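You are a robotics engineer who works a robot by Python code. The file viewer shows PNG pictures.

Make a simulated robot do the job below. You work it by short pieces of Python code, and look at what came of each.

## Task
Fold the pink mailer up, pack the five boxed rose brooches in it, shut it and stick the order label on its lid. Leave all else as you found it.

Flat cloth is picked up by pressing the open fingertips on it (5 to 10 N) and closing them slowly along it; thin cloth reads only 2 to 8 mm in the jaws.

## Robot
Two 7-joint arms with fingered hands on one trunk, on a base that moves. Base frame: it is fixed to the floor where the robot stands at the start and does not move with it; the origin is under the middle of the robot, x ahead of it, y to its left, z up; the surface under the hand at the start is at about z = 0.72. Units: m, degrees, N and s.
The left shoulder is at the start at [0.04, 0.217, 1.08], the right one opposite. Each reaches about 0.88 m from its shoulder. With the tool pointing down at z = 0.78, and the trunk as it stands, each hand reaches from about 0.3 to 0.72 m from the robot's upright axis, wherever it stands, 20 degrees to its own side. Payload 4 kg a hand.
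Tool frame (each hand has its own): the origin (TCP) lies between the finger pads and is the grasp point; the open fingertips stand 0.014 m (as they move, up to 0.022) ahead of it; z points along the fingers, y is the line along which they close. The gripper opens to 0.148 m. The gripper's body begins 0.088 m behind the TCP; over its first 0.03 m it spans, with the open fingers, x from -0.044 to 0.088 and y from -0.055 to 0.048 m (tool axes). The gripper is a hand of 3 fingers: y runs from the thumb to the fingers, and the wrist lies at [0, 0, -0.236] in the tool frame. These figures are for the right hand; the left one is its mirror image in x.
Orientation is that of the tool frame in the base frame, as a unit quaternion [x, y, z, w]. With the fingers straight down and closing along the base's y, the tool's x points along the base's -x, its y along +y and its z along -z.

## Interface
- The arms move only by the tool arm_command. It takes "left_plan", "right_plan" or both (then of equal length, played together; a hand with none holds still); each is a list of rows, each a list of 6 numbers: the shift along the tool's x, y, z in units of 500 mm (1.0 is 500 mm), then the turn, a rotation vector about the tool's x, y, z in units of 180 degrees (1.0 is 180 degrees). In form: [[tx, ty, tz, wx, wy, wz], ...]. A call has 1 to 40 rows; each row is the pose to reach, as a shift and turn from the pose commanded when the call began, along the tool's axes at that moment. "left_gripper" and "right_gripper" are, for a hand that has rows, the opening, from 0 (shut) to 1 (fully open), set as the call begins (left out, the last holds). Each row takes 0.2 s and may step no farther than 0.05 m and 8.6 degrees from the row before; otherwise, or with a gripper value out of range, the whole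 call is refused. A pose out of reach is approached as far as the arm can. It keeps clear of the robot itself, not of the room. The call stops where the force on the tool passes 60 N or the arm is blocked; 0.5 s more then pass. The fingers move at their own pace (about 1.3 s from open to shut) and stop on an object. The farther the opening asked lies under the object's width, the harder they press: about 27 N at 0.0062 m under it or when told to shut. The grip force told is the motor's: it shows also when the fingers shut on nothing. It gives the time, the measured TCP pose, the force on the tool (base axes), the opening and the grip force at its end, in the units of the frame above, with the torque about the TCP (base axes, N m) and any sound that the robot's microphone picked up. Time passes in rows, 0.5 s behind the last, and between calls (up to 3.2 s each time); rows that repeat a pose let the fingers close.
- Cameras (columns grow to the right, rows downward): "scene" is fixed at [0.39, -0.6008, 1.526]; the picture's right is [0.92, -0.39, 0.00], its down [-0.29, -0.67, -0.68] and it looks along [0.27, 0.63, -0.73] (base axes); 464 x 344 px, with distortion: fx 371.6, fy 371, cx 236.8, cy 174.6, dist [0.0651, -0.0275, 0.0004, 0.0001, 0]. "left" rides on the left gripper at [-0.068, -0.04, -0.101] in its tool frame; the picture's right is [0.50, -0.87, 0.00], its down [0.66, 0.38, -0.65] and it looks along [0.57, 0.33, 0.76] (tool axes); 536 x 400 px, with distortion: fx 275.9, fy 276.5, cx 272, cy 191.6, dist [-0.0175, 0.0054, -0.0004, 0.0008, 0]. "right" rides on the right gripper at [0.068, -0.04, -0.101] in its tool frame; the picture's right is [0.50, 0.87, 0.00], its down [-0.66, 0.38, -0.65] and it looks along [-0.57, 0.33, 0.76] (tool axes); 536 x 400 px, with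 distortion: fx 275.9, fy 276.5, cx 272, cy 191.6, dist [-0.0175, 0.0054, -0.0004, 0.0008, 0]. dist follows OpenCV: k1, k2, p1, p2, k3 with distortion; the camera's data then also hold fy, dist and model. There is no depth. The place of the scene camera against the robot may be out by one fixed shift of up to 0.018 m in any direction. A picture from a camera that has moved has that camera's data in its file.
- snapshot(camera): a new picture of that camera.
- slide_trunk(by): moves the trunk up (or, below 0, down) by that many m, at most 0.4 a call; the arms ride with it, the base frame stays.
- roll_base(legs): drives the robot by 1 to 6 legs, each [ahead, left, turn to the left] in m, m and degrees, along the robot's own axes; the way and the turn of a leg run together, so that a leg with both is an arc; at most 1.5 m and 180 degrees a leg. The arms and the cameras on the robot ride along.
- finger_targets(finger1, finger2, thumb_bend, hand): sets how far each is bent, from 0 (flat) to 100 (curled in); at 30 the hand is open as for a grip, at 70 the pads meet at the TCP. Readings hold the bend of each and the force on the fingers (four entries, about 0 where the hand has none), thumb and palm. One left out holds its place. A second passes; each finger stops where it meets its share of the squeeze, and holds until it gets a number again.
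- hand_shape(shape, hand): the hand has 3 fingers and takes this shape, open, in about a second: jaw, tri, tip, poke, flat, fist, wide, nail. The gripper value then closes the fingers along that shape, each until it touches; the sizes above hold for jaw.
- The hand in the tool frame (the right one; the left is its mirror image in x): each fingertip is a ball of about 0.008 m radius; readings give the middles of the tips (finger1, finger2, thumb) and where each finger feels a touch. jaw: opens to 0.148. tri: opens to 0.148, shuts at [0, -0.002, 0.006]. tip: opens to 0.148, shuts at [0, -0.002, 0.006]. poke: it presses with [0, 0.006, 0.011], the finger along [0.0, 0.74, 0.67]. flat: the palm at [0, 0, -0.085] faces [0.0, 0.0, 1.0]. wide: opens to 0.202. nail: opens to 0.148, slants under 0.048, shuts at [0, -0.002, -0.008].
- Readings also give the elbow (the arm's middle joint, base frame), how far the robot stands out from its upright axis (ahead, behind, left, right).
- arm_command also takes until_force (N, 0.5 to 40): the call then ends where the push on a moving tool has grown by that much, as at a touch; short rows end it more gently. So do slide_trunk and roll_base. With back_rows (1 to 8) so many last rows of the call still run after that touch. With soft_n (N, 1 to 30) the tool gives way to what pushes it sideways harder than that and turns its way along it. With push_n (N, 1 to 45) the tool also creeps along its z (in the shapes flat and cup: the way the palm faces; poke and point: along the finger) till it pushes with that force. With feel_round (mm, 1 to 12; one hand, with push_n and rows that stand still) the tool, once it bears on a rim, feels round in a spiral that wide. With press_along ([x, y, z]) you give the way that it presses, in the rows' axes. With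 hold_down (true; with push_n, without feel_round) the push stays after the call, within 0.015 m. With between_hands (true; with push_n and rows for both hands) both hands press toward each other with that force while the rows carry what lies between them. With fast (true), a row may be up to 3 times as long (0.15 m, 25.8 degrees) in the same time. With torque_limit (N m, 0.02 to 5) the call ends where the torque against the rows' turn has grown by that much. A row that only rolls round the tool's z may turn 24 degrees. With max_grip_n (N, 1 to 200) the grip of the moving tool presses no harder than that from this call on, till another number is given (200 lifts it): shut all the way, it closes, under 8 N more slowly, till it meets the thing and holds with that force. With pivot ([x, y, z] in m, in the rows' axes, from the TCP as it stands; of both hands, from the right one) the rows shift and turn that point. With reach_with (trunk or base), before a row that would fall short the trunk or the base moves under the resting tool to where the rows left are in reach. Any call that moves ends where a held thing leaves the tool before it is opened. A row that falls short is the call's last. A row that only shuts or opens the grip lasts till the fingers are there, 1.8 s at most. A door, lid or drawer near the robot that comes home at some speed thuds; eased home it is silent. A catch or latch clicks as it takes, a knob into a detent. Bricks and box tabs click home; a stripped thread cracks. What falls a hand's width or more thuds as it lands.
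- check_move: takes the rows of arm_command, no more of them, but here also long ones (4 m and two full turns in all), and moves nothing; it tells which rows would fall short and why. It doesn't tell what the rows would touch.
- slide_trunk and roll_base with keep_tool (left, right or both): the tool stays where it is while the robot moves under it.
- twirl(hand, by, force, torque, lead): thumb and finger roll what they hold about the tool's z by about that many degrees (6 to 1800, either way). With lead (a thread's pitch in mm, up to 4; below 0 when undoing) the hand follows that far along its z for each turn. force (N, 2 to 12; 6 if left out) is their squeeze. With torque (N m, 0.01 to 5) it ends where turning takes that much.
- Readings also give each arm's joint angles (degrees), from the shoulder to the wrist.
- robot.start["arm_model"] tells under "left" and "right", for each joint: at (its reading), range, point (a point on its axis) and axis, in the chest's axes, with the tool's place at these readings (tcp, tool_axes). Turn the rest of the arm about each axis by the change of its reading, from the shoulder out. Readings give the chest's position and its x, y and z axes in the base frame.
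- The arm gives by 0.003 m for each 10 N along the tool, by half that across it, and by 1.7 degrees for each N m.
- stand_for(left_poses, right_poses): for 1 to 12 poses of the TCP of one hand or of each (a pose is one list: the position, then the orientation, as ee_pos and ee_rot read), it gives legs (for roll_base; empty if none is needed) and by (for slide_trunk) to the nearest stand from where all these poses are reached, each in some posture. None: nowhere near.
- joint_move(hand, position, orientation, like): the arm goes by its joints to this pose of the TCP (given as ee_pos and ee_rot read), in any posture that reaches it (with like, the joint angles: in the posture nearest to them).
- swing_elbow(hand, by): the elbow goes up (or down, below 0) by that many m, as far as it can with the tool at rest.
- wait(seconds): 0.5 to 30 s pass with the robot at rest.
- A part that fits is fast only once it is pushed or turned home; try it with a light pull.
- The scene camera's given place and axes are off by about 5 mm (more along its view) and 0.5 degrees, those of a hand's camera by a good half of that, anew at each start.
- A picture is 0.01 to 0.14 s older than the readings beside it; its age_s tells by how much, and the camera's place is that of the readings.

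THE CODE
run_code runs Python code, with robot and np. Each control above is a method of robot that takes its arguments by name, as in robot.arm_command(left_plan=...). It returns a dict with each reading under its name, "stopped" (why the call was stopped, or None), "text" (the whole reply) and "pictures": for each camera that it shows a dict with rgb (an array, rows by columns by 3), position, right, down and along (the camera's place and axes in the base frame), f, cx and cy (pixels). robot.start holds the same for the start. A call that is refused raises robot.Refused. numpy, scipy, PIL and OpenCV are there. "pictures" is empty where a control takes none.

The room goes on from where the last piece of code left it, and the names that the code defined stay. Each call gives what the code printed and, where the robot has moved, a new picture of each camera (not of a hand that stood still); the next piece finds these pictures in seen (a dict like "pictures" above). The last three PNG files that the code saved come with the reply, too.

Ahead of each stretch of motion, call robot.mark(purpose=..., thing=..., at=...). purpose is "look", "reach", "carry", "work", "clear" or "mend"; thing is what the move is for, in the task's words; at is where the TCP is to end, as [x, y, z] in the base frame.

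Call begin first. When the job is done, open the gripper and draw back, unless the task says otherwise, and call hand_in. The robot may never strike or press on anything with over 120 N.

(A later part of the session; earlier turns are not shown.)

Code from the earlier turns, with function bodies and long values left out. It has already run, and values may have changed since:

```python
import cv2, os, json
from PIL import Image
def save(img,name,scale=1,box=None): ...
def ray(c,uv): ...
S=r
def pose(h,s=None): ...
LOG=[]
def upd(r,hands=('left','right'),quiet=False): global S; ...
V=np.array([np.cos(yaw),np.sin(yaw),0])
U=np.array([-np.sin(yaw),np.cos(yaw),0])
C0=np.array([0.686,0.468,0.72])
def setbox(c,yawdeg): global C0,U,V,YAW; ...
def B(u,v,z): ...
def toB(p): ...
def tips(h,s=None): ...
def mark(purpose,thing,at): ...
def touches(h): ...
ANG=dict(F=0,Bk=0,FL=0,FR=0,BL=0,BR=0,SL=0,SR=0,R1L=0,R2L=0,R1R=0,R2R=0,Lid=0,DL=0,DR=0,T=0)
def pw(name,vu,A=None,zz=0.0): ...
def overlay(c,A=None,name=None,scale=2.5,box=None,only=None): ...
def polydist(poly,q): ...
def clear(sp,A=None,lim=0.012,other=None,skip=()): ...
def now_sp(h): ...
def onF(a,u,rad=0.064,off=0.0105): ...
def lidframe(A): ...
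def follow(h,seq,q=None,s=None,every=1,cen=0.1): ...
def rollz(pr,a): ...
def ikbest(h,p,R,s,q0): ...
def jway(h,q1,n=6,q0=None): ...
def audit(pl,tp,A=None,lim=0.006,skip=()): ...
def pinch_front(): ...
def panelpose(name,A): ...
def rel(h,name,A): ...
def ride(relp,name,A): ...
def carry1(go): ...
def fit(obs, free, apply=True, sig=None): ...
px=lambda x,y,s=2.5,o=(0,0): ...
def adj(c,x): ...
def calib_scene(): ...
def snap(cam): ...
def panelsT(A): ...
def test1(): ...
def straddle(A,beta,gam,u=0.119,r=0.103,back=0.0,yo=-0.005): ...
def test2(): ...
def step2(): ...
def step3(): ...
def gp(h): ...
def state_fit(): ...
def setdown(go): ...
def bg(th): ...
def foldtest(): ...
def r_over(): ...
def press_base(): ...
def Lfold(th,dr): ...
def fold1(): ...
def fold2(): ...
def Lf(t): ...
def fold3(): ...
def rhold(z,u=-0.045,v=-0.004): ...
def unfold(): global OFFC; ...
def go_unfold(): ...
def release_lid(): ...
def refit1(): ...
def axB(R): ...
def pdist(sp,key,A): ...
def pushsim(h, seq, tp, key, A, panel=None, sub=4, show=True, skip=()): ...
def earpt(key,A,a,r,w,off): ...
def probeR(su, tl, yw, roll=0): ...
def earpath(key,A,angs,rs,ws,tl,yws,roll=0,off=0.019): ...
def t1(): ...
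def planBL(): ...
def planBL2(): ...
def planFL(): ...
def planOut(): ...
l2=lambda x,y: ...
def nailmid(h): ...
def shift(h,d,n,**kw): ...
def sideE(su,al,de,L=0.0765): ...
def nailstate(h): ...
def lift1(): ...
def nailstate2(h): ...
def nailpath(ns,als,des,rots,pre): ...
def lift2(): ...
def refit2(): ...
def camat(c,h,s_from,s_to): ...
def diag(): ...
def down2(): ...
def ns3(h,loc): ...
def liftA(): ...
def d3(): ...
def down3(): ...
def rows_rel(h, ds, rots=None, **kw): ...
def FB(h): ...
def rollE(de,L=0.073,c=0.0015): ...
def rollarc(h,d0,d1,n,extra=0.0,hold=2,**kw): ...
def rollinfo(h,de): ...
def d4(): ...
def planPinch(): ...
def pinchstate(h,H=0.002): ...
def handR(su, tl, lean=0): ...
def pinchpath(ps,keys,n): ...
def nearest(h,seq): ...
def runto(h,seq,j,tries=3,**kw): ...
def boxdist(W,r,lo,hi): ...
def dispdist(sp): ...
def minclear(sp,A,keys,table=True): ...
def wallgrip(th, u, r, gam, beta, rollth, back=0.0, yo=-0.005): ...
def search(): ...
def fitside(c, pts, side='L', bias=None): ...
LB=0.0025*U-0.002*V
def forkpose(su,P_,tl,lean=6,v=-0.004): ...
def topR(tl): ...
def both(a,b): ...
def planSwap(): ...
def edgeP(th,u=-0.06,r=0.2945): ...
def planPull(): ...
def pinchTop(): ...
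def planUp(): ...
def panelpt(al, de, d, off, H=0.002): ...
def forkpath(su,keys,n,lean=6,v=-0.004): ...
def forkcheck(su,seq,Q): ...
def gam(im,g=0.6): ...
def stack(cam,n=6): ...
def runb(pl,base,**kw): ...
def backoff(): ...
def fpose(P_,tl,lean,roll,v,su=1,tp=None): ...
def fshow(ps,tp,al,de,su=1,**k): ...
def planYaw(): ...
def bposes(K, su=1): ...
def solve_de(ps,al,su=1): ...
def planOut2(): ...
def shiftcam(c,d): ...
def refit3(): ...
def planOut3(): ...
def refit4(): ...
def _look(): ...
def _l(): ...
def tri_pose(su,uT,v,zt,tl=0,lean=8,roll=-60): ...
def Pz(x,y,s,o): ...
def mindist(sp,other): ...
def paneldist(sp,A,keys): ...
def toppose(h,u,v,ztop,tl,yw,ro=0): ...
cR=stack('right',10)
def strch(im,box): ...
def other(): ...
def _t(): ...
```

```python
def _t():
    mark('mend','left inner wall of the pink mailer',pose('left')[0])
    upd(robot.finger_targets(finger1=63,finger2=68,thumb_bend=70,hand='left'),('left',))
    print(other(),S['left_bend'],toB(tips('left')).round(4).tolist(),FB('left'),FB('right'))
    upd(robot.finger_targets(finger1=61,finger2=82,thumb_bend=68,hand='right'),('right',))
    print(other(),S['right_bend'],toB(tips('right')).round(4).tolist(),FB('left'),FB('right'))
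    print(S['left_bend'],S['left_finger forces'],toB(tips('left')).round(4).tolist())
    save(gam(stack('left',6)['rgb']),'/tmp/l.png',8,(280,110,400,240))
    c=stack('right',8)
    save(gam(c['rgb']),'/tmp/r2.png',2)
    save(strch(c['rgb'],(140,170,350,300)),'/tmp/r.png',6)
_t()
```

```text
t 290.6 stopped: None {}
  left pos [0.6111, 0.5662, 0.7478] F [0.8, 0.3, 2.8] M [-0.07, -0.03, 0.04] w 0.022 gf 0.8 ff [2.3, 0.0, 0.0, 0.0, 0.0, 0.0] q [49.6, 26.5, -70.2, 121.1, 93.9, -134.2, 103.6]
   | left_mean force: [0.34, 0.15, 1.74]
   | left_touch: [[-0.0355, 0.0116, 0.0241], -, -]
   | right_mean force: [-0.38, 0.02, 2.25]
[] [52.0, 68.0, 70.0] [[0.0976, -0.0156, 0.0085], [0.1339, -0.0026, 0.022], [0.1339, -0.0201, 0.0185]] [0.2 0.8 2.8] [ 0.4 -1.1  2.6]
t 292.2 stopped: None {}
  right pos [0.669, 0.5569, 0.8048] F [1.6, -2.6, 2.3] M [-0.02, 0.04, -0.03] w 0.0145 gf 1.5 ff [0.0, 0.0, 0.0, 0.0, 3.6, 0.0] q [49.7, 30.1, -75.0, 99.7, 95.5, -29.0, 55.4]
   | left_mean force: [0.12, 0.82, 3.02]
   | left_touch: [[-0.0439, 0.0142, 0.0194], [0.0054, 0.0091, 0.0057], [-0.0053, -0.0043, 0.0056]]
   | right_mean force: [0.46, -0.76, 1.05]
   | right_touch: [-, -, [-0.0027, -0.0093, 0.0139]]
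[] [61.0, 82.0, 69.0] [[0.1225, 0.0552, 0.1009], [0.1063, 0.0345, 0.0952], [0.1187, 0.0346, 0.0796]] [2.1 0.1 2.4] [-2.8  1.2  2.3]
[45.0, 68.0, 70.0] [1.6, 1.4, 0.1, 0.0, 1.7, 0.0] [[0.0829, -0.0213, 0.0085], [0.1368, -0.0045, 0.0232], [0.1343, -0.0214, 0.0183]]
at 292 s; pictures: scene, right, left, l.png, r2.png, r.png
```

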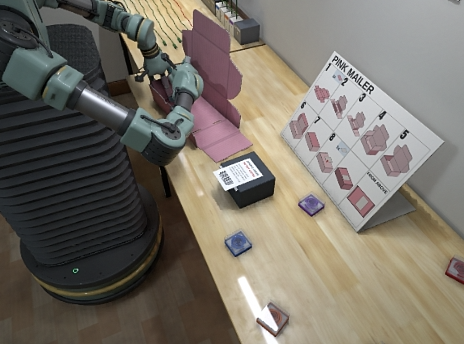

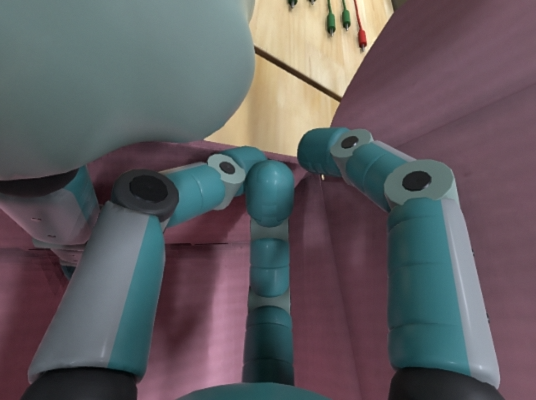

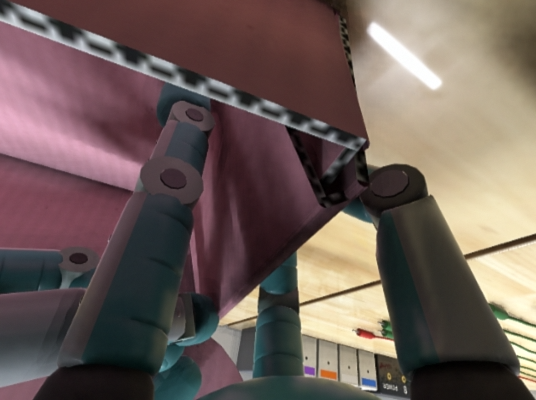

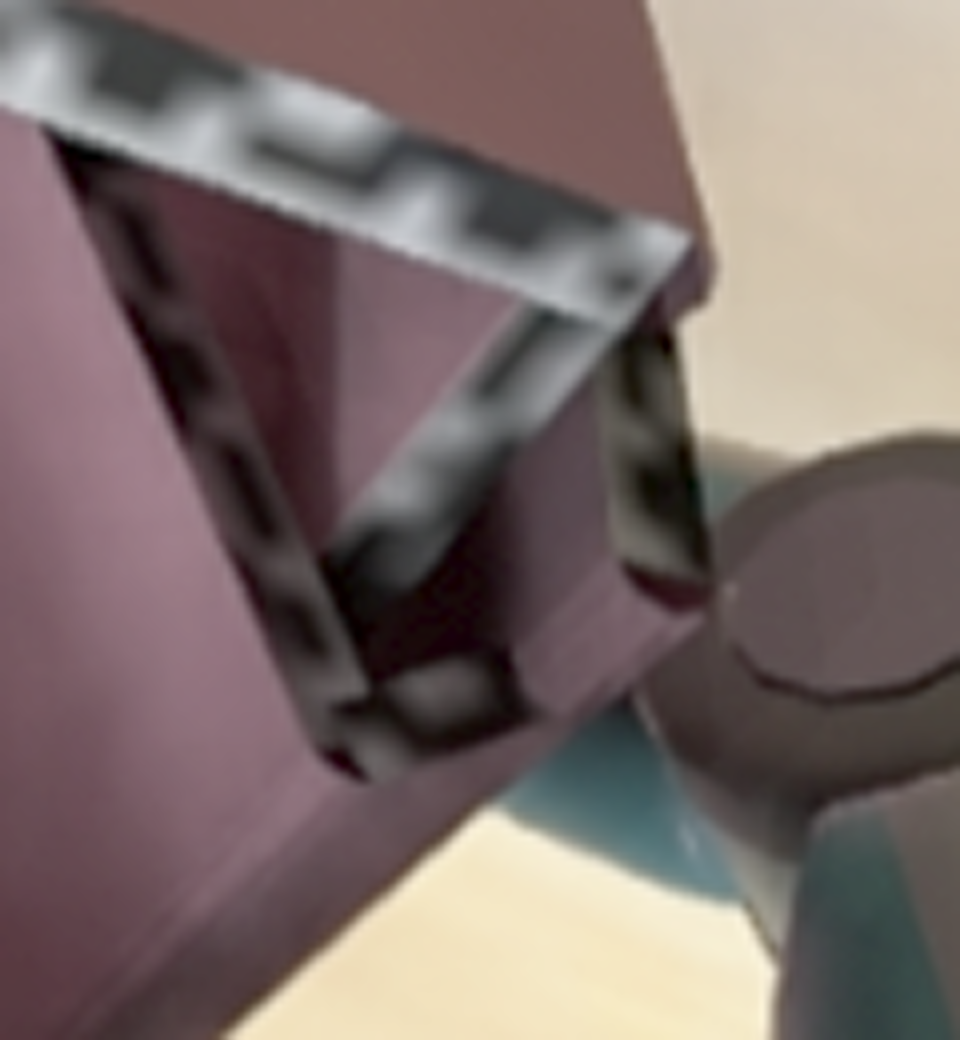

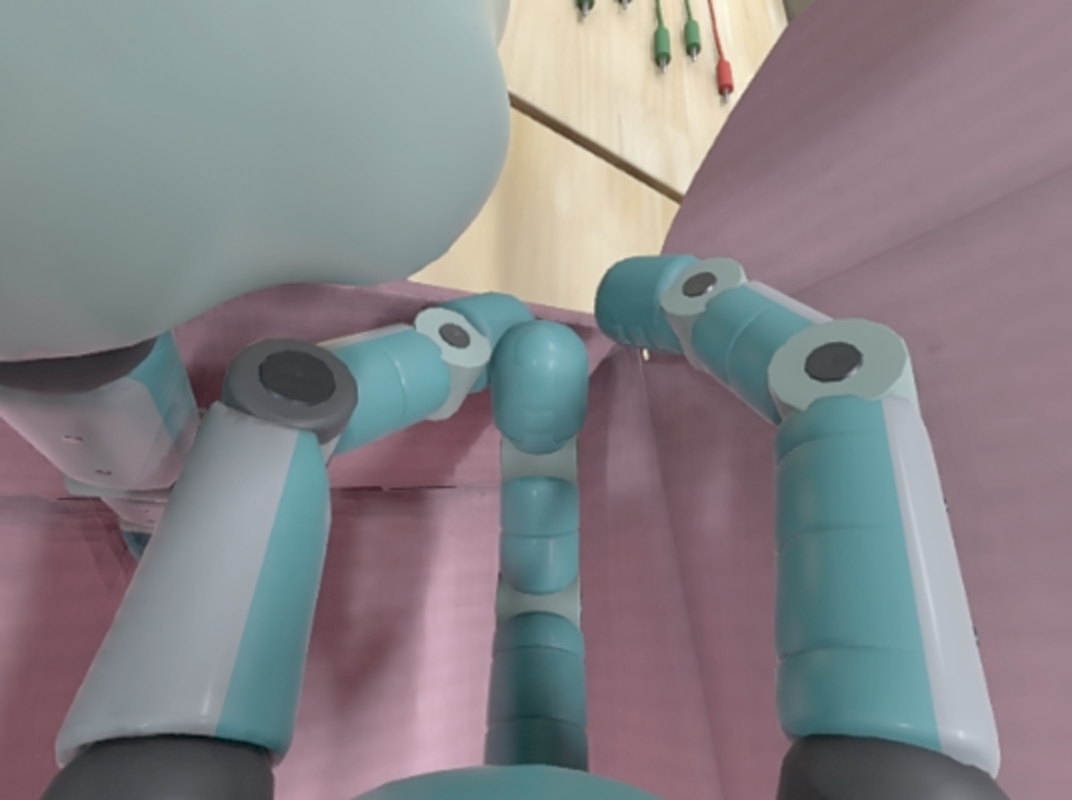

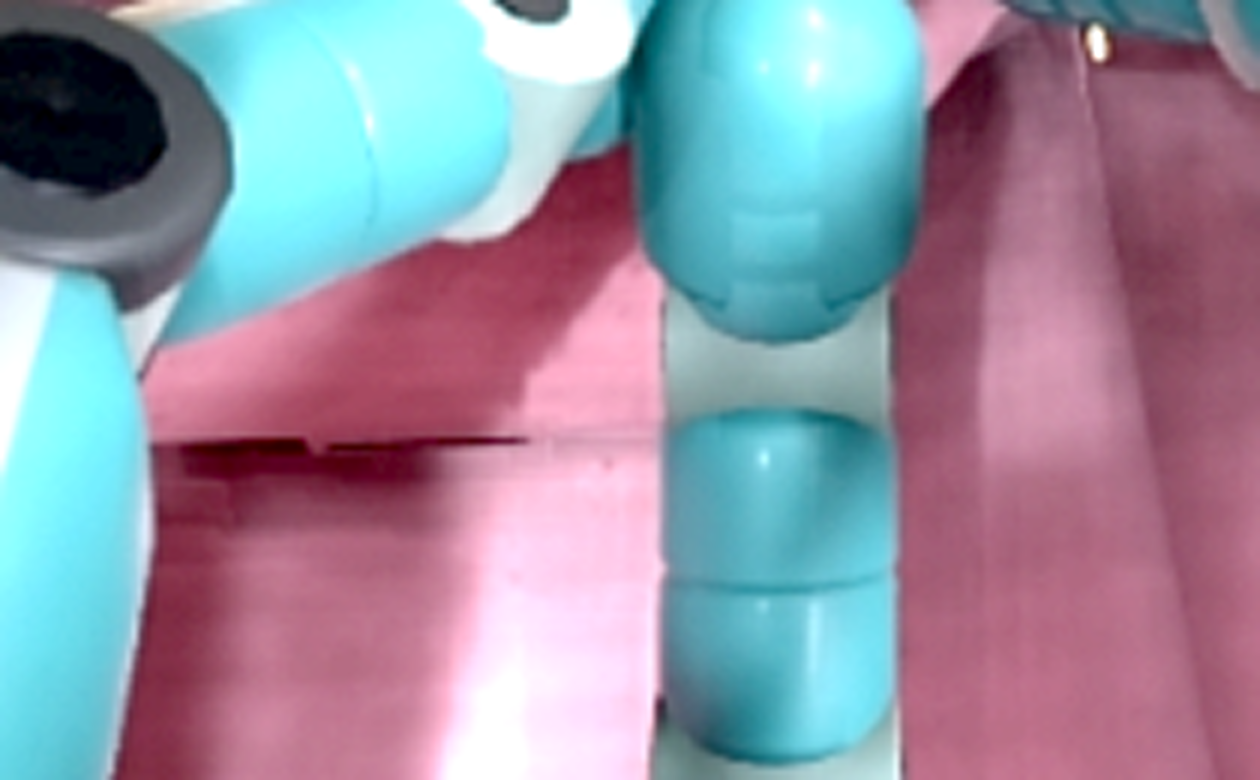

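```python
cL=stack('left',8); cR=stack('right',8); cS=stack('scene',6)
overlay(dict(cL,rgb=gam(cL['rgb'])),ANG,'/tmp/l.png',2.5,only=('F','SL','R1L','R2L','Bk','base'))
overlay(dict(cR,rgb=gam(cR['rgb'])),ANG,'/tmp/r.png',2.5,only=('F','SL','R1L','R2L','Bk','base','Lid','DL'))
overlay(cS,ANG,'/tmp/o.png',6,(110,0,310,180))
```

```text
at 292 s; pictures: l.png, r.png, o.png
```

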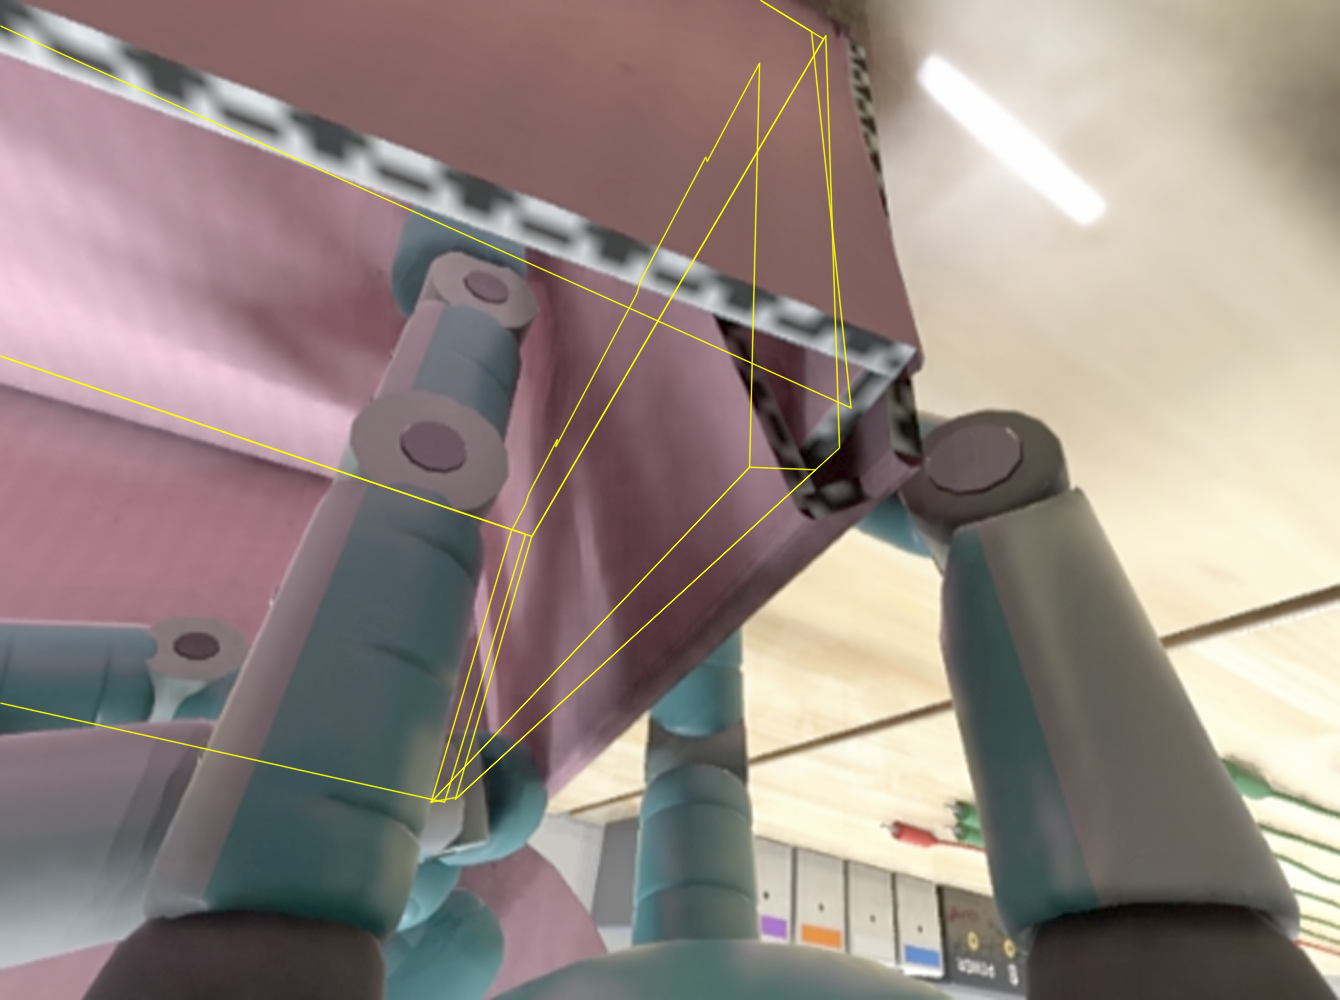

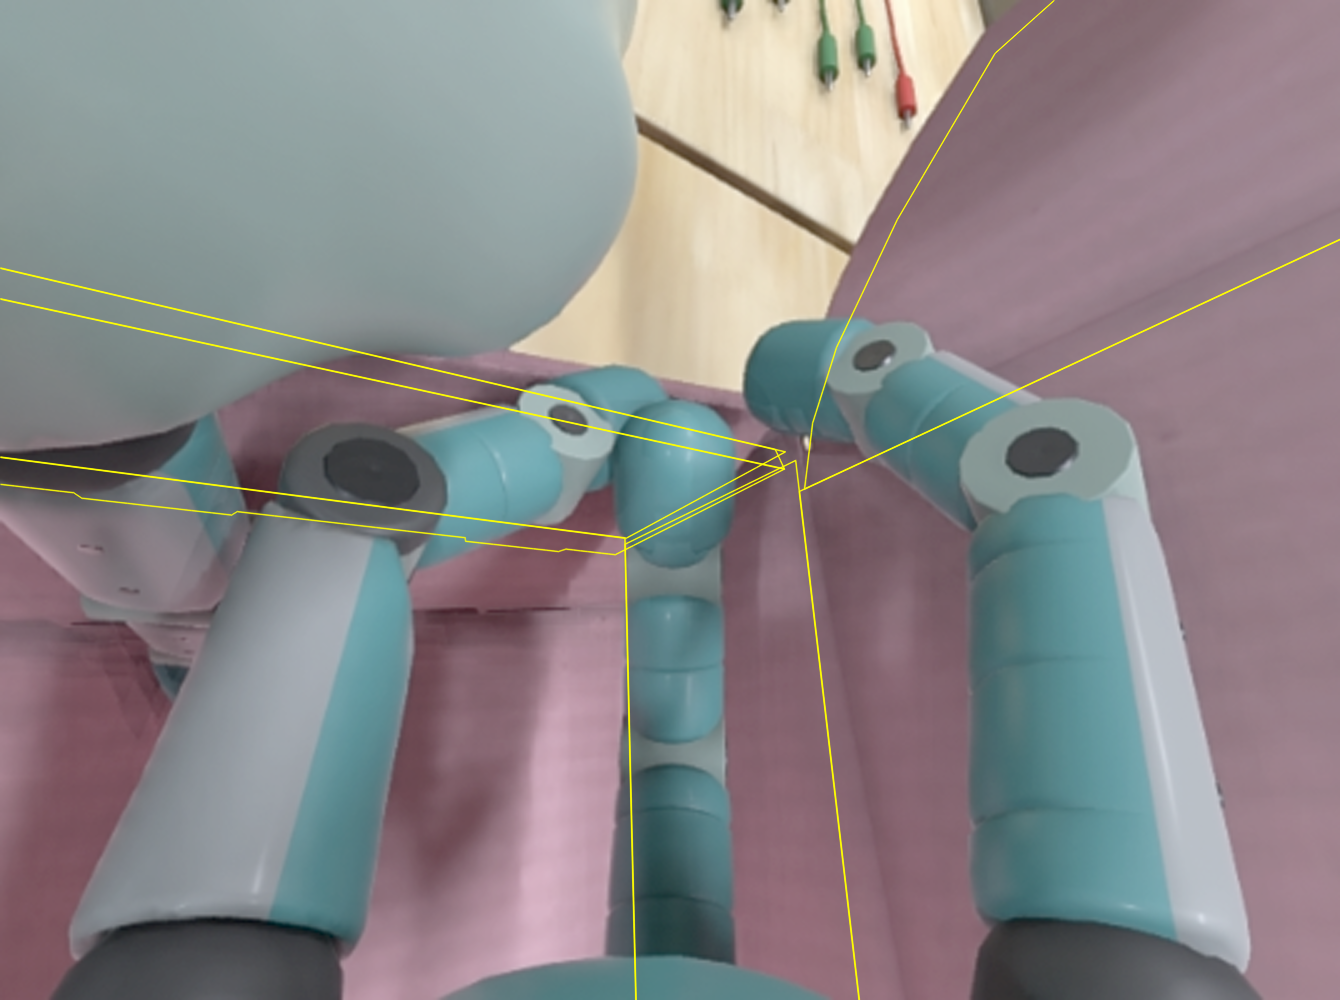

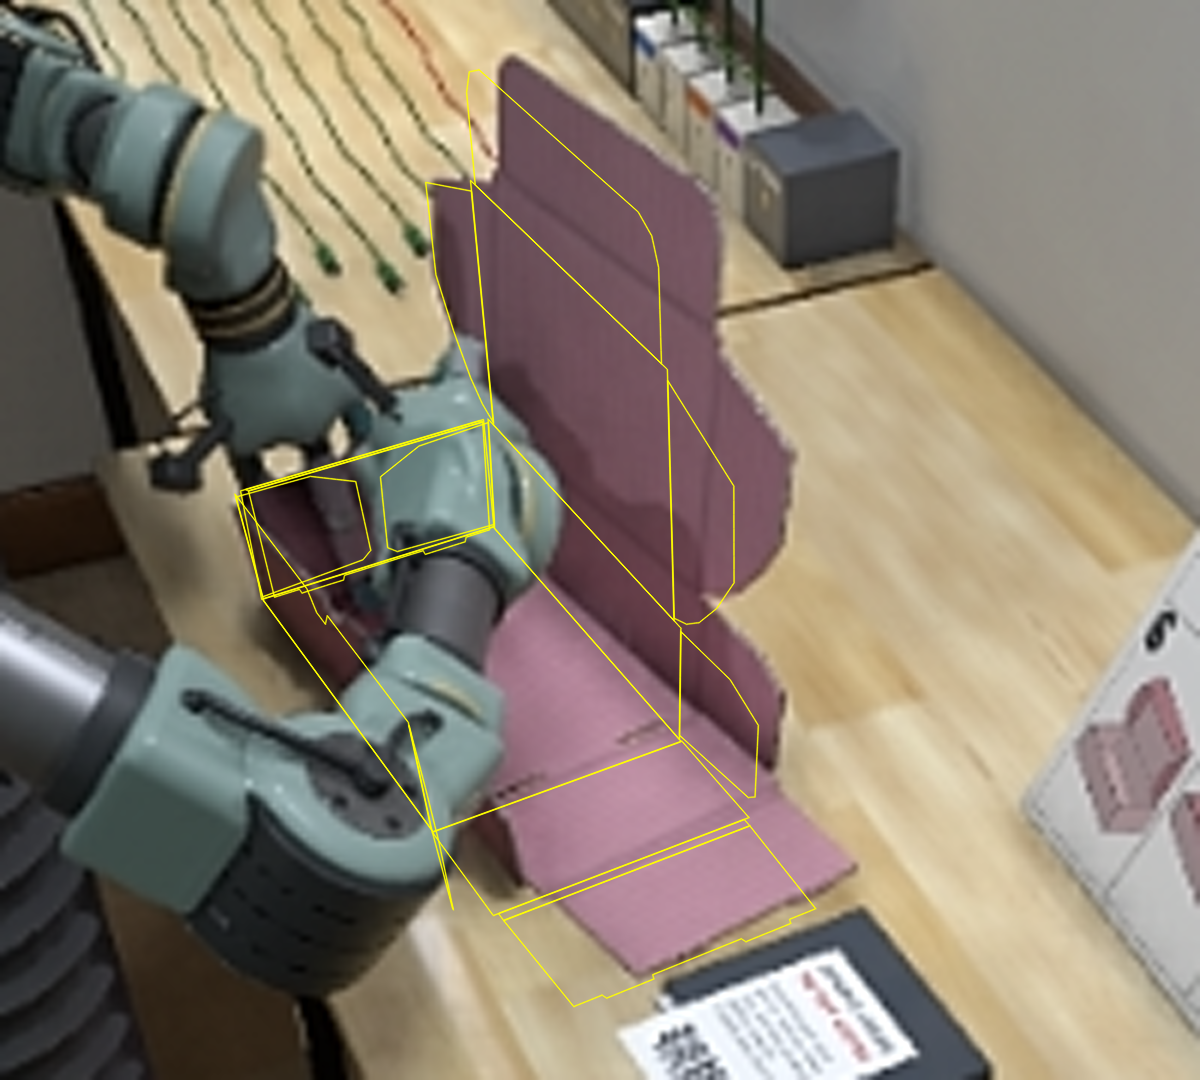

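```python
def _t():
    a=lambda x,y:Pz(x,y,2.5,(0,0)); s=lambda x,y:Pz(x,y,6,(110,0))
    c=cL
    obs=[(c,a(812,490),'R2L',(-0.074,0.2015),0),(c,a(715,318),'R2L',[(-0.074,0.2015),(-0.071,0.275)],-0.0018),
         (c,a(895,455),'SL',(-0.077,0.1955),0),(c,a(890,378),'F',(-0.152,0.1185),0),
         (c,a(0,50),'F',[(-0.152,0.1185),(-0.152,0.014)],0),
         (c,a(0,380),'base',[(0.0765,0.1),(0.0765,-0.1)],0),(c,a(330,478),'base',[(0.0765,0.1),(0.0765,-0.1)],0),
         (c,a(600,748),'SL',[(-0.077,0.1955),(0.077,0.1955)],-0.0018),
         (cR,a(420,612),'R2L',[(-0.07,0.275),(0.07,0.275)],-0.0018),(cR,a(600,606),'R2L',[(-0.07,0.275),(0.07,0.275)],-0.0018),
         (cR,a(510,350),'SL',[(-0.077,0.1955),(0.077,0.1955)],-0.0018),(cR,a(740,393),'SL',[(-0.077,0.1955),(0.077,0.1955)],-0.0018),
         (cR,a(808,460),'Bk',(0.1523,0.111),0),(cR,a(880,900),'Bk',[(0.1523,0.111),(0.1523,-0.111)],0),
         (cS,s(638,975),'R2R',(-0.071,-0.275)),(cS,s(858,868),'R2R',(0.071,-0.275)),
         (cS,s(793,457),'DR',(0.273,-0.176)),(cS,s(718,315),'Lid',(0.302,-0.108)),(cS,s(492,178),'Lid',(0.302,0.108))]
    fit(obs,['x','y','yaw','F','Bk','Lid','SL','R1L','R2L'])
    overlay(dict(cL,rgb=gam(cL['rgb'])),ANG,'/tmp/l.png',2.5,only=('F','SL','R1L','R2L','Bk','base','FL'))
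    overlay(dict(cR,rgb=gam(cR['rgb'])),ANG,'/tmp/r.png',2.5,only=('F','SL','R1L','R2L','Bk','base','Lid','DL'))
    overlay(cS,ANG,'/tmp/o.png',6,(110,0,310,180))
    print(toB(tips('left')).round(4).tolist(),toB(tips('right')).round(4).tolist())
    print(toB(pw('R2L',[(0.04,0.278),(0.04,0.2015)],ANG,-0.0009)).round(4))
_t()
```

```text
fit [0.6482 0.4466] 11.5 {'F': 85.5, 'Bk': 83.7, 'Lid': -0.9, 'SL': 88.0, 'R1L': 57.9, 'R2L': 99.5} res [-0.5  0.2  0.9 -0.7 -1.  -2.4  2.7 -4.5 -2.2 -1.8 -3.1  1.3 -0.8  5.8
  3.1 -0.4 -3.9  1.5 -4.3  2.  -2.8  2.2 -1.1 -0.4 -0.3  3.9  1.6 -2. ]
[[0.0785, -0.0223, 0.0085], [0.1313, -0.0023, 0.0232], [0.1298, -0.0193, 0.0183]] [[0.1133, 0.0564, 0.1009], [0.0984, 0.0347, 0.0952], [0.1108, 0.0357, 0.0796]]
[[0.0855 0.04   0.0091]
 [0.1173 0.04   0.0787]]
at 292 s; pictures: l.png, r.png, o.png
```

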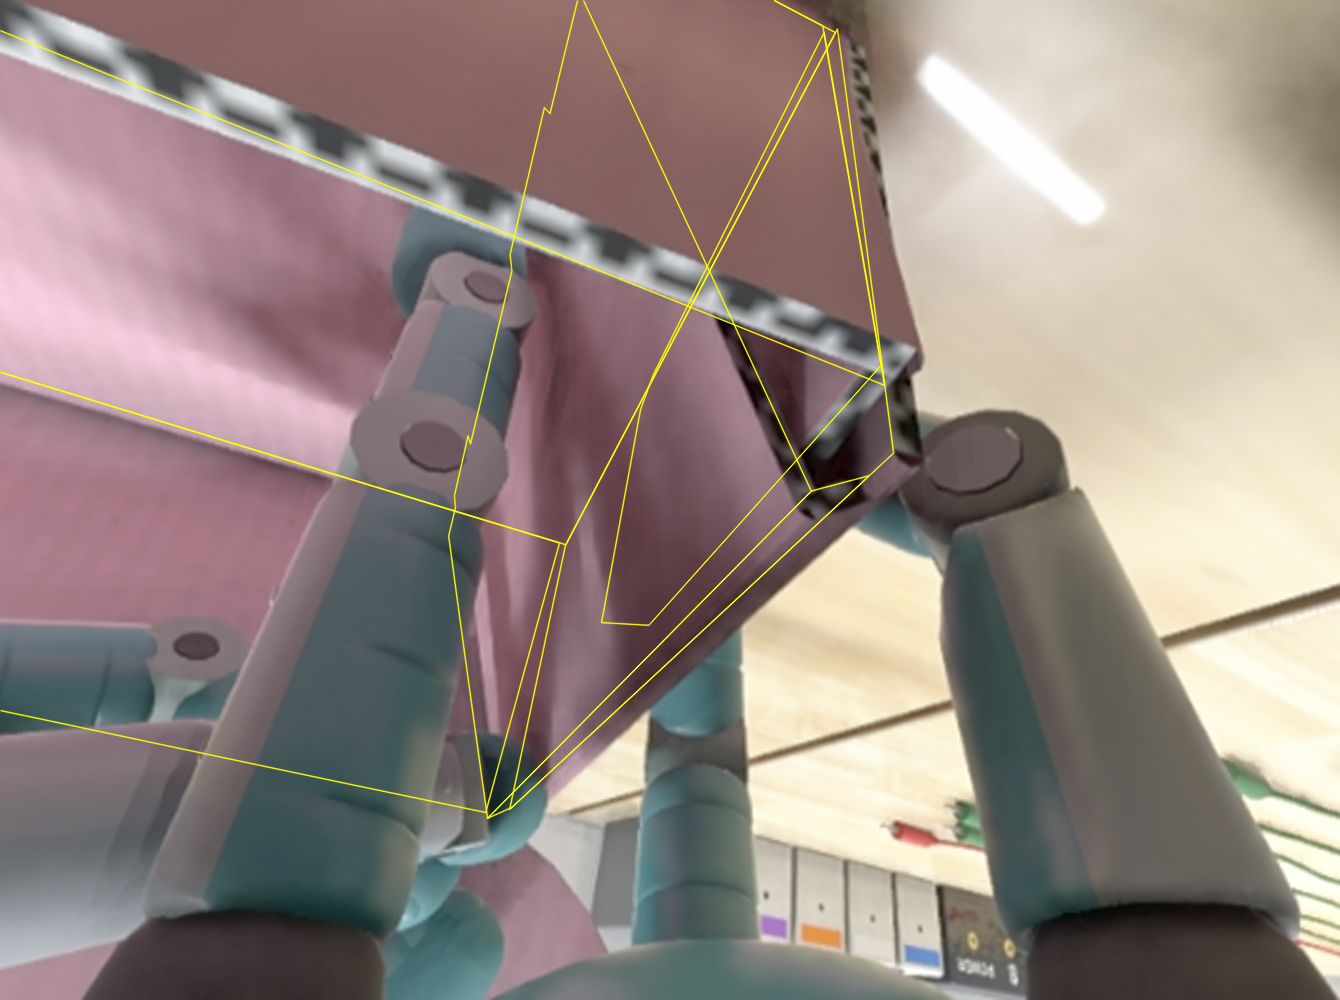

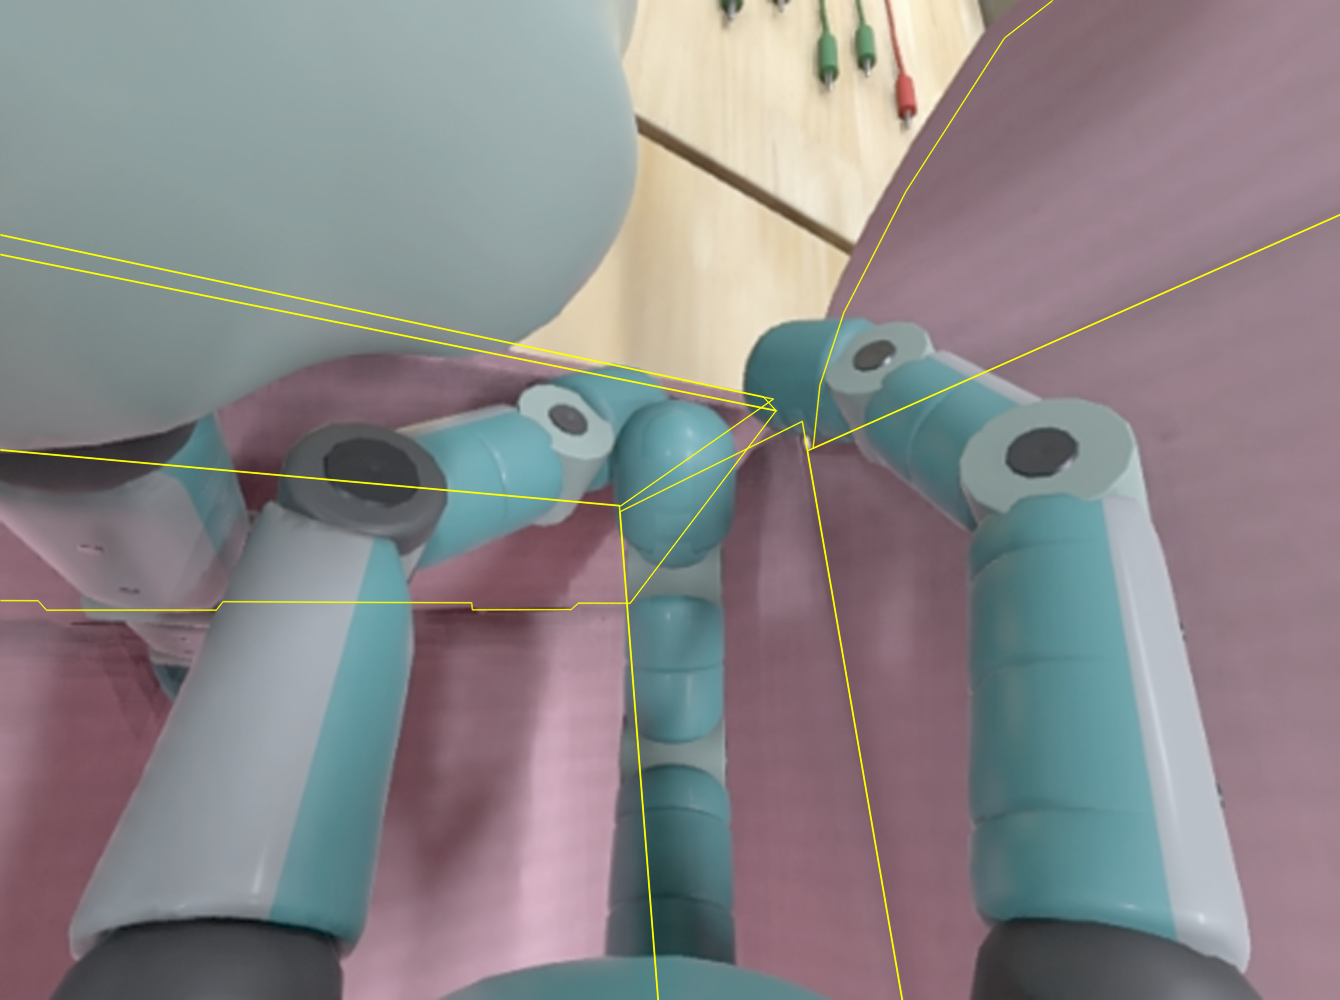

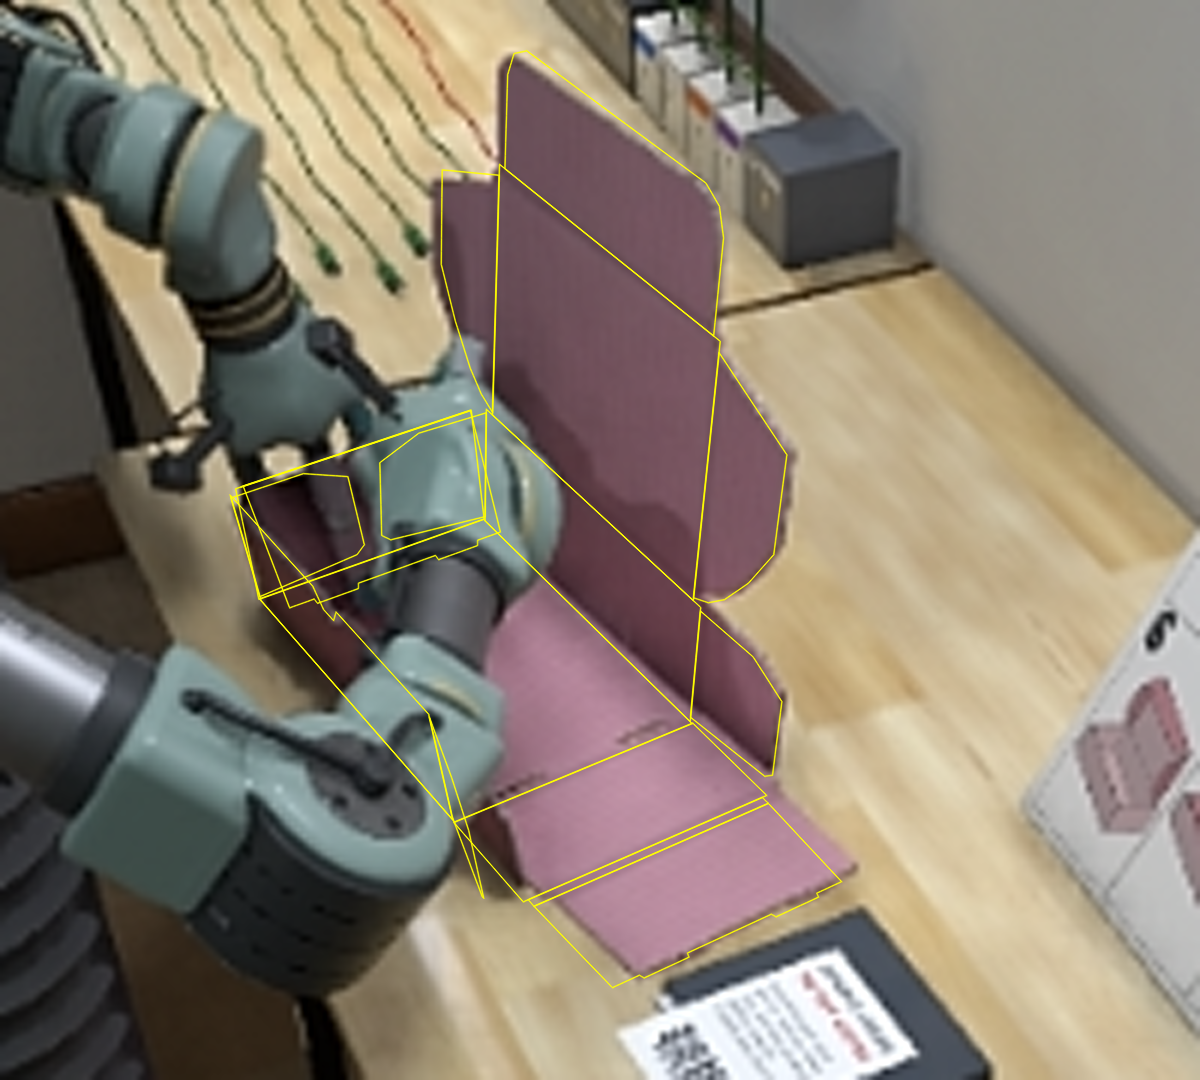

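```python
def _t():
    a=lambda x,y:Pz(x,y,2.5,(0,0)); s=lambda x,y:Pz(x,y,6,(110,0))
    c=cL
    obs=[(c,a(812,490),'R2L',(-0.074,0.2015),0),(c,a(715,318),'R2L',[(-0.074,0.2015),(-0.071,0.275)],-0.0018),
         (c,a(895,455),'SL',(-0.077,0.1955),0),(c,a(890,378),'F',(-0.152,0.1185),0),
         (c,a(0,50),'F',[(-0.152,0.1185),(-0.152,0.014)],0),
         (c,a(0,380),'base',[(0.0765,0.1),(0.0765,-0.1)],0),(c,a(330,478),'base',[(0.0765,0.1),(0.0765,-0.1)],0),
         (c,a(600,748),'SL',[(-0.077,0.1955),(0.077,0.1955)],-0.0018),
         (cR,a(420,612),'R2L',[(-0.07,0.275),(0.07,0.275)],-0.0018),(cR,a(600,606),'R2L',[(-0.07,0.275),(0.07,0.275)],-0.0018),
         (cR,a(510,350),'SL',[(-0.077,0.1955),(0.077,0.1955)],-0.0018),(cR,a(740,393),'SL',[(-0.077,0.1955),(0.077,0.1955)],-0.0018),
         (cR,a(808,460),'Bk',(0.1523,0.111),0),(cR,a(880,900),'Bk',[(0.1523,0.111),(0.1523,-0.111)],0)]
    sc=[(cS,s(638,975),'R2R',(-0.071,-0.275)),(cS,s(858,868),'R2R',(0.071,-0.275)),(cS,s(643,731),'base',(0.0405,-0.116)),(cS,s(520,785),'base',(-0.0405,-0.116)),
         (cS,s(793,457),'DR',(0.273,-0.176)),(cS,s(718,315),'Lid',(0.302,-0.108)),(cS,s(492,178),'Lid',(0.302,0.108))]
    fit(obs+sc*4,['x','y','yaw','F','Bk','Lid','SL','R1L','R2L','roll','pitch','dz'],apply=False)
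    fit(sc,['x','y','yaw','Bk','Lid'],apply=False)
    fit(obs+sc*4,['x','y','yaw','F','Bk','Lid','SL','R1L','R2L'],apply=False)
    save(gam(cS['rgb']),'/tmp/o.png',9,(140,80,270,175))
_t()
```

```text
fit [0.6508 0.447 ] 12.05 {'F': 84.1, 'Bk': 83.0, 'Lid': 1.8, 'SL': 87.3, 'R1L': 62.5, 'R2L': 95.2, 'roll': -1.6, 'pitch': 1.1, 'dz': -7.5} res [ 0.4 -0.3  1.  -1.7  0.7 -2.1 -0.9 -0.8 -1.5 -4.  -4.   1.2 -0.5  5.9
  3.  -2.5 -4.   3.9 -2.8 -0.5 -1.4  0.1 -0.7  0.8 -0.9  0.2 -1.  -2.7
 -0.6  2.2  1.1 -1.4 -2.8 -0.5 -1.4  0.1 -0.7  0.8 -0.9  0.2 -1.  -2.7
 -0.6  2.2  1.1 -1.4 -2.8 -0.5 -1.4  0.1 -0.7  0.8 -0.9  0.2 -1.  -2.7
 -0.6  2.2  1.1 -1.4 -2.8 -0.5 -1.4  0.1 -0.7  0.8 -0.9  0.2 -1.  -2.7
 -0.6  2.2  1.1 -1.4]
fit [0.6507 0.4493] 14.05 {'Bk': 95.9, 'Lid': -19.1} res [ 0.1  0.2  0.  -0.6 -0.2  0.2  0.1  0.4 -0.4 -1.6  0.4  3.  -0.  -1.8]
fit [0.6495 0.4476] 12.21 {'F': 85.3, 'Bk': 83.8, 'Lid': -0.6, 'SL': 88.0, 'R1L': 57.0, 'R2L': 99.5} res [-0.8  0.3  2.4 -1.2 -1.6 -2.8  0.9 -3.1 -1.2 -1.3 -1.5  1.5  0.2  7.5
  5.5 -1.  -6.8  2.9 -2.9  1.4 -1.9  1.3 -1.   1.2 -1.3  1.  -0.8 -1.1
 -0.2  3.4  1.  -2.2 -2.9  1.4 -1.9  1.3 -1.   1.2 -1.3  1.  -0.8 -1.1
 -0.2  3.4  1.  -2.2 -2.9  1.4 -1.9  1.3 -1.   1.2 -1.3  1.  -0.8 -1.1
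 -0.2  3.4  1.  -2.2 -2.9  1.4 -1.9  1.3 -1.   1.2 -1.3  1.  -0.8 -1.1
 -0.2  3.4  1.  -2.2]
at 292 s; pictures: o.png
```

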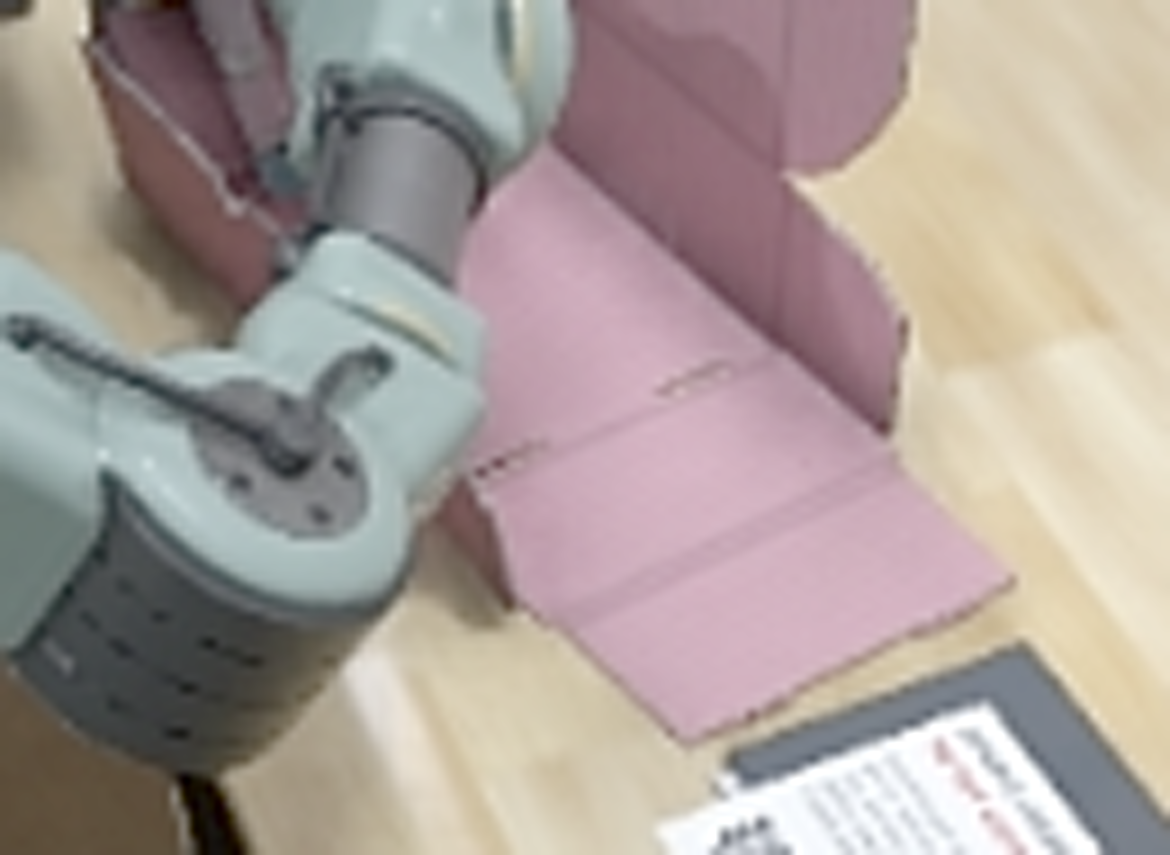

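```python
setbox((0.6495,0.4476),12.3); ANG.update(F=85.3,Bk=83.7,Lid=-0.6,SL=88,R1L=57,R2L=99.5)
def stripinfo(name='/tmp/l.png'):
    c=stack('left',6); save(gam(c['rgb']),name,8,(270,110,390,240)); return c
def _t():
    t=touches('right')[2]; tp=toB(tips('right'))[2]; print('touch',t,'tip',tp,touches('left'))
    du=t[0]+0.0005-tp[0]; dz=0.0895-tp[2]; print(du,dz)
    mark('mend','top of the left inner wall of the pink mailer',pose('right')[0]+U*du)
    rows_rel('right',[(-0.001,0,dz*0.6),(0.001,0,dz+0.002),(du*0.7,0.002,dz+0.002),(du,0.003,dz),(du,0.003,dz-0.003)])
    print(other(),toB(tips('right')).round(4).tolist(),touches('right'),FB('right'),FB('left'))
    print(S['left_bend'],S['left_finger forces'],toB(tips('left')).round(4).tolist())
    stripinfo(); save(gam(stack('right',4)['rgb']),'/tmp/r2.png',2)
_t()
```

```text
touch [0.1168 0.0385 0.0743] tip [0.1096 0.0357 0.0796] [array([ 0.0806, -0.0244,  0.0052]), array([ 0.123 , -0.0016,  0.0233]), array([ 0.1228, -0.0183,  0.0195])]
0.007628802049724784 0.009886836885326183
t 293.7 stopped: None {}
  right pos [0.6714, 0.5656, 0.8122] F [-0.2, 0.7, 1.0] M [0.01, 0.01, 0.04] w 0.0175 gf 0.2 ff [0.0, 0.0, 0.0, 0.0, 1.0, 0.1] q [50.8, 29.0, -75.4, 99.8, 93.4, -29.1, 58.5]
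   | left_touch: [[-0.0512, 0.0146, 0.0149], [0.0068, 0.011, 0.0067], -]
   | right_touch: [-, -, [-0.0058, -0.0139, 0.0099]]
   | right joints allow a turn about the tool's z of: [180.0, -230.0]
[] [[0.1198, 0.0607, 0.1083], [0.1061, 0.0383, 0.1019], [0.1203, 0.037, 0.086]] [None, None, array([0.1217, 0.0368, 0.0798])] [ 0.7 -0.   1. ] [ 0.3 -0.3  0.7]
[40.0, 67.0, 70.0] [1.0, 1.3, 0.1, 0.0, 0.1, 0.0] [[0.069, -0.0284, 0.0091], [0.1282, -0.0002, 0.0214], [0.129, -0.0177, 0.0191]]
at 294 s; pictures: scene, right, left, l.png, r2.png
```

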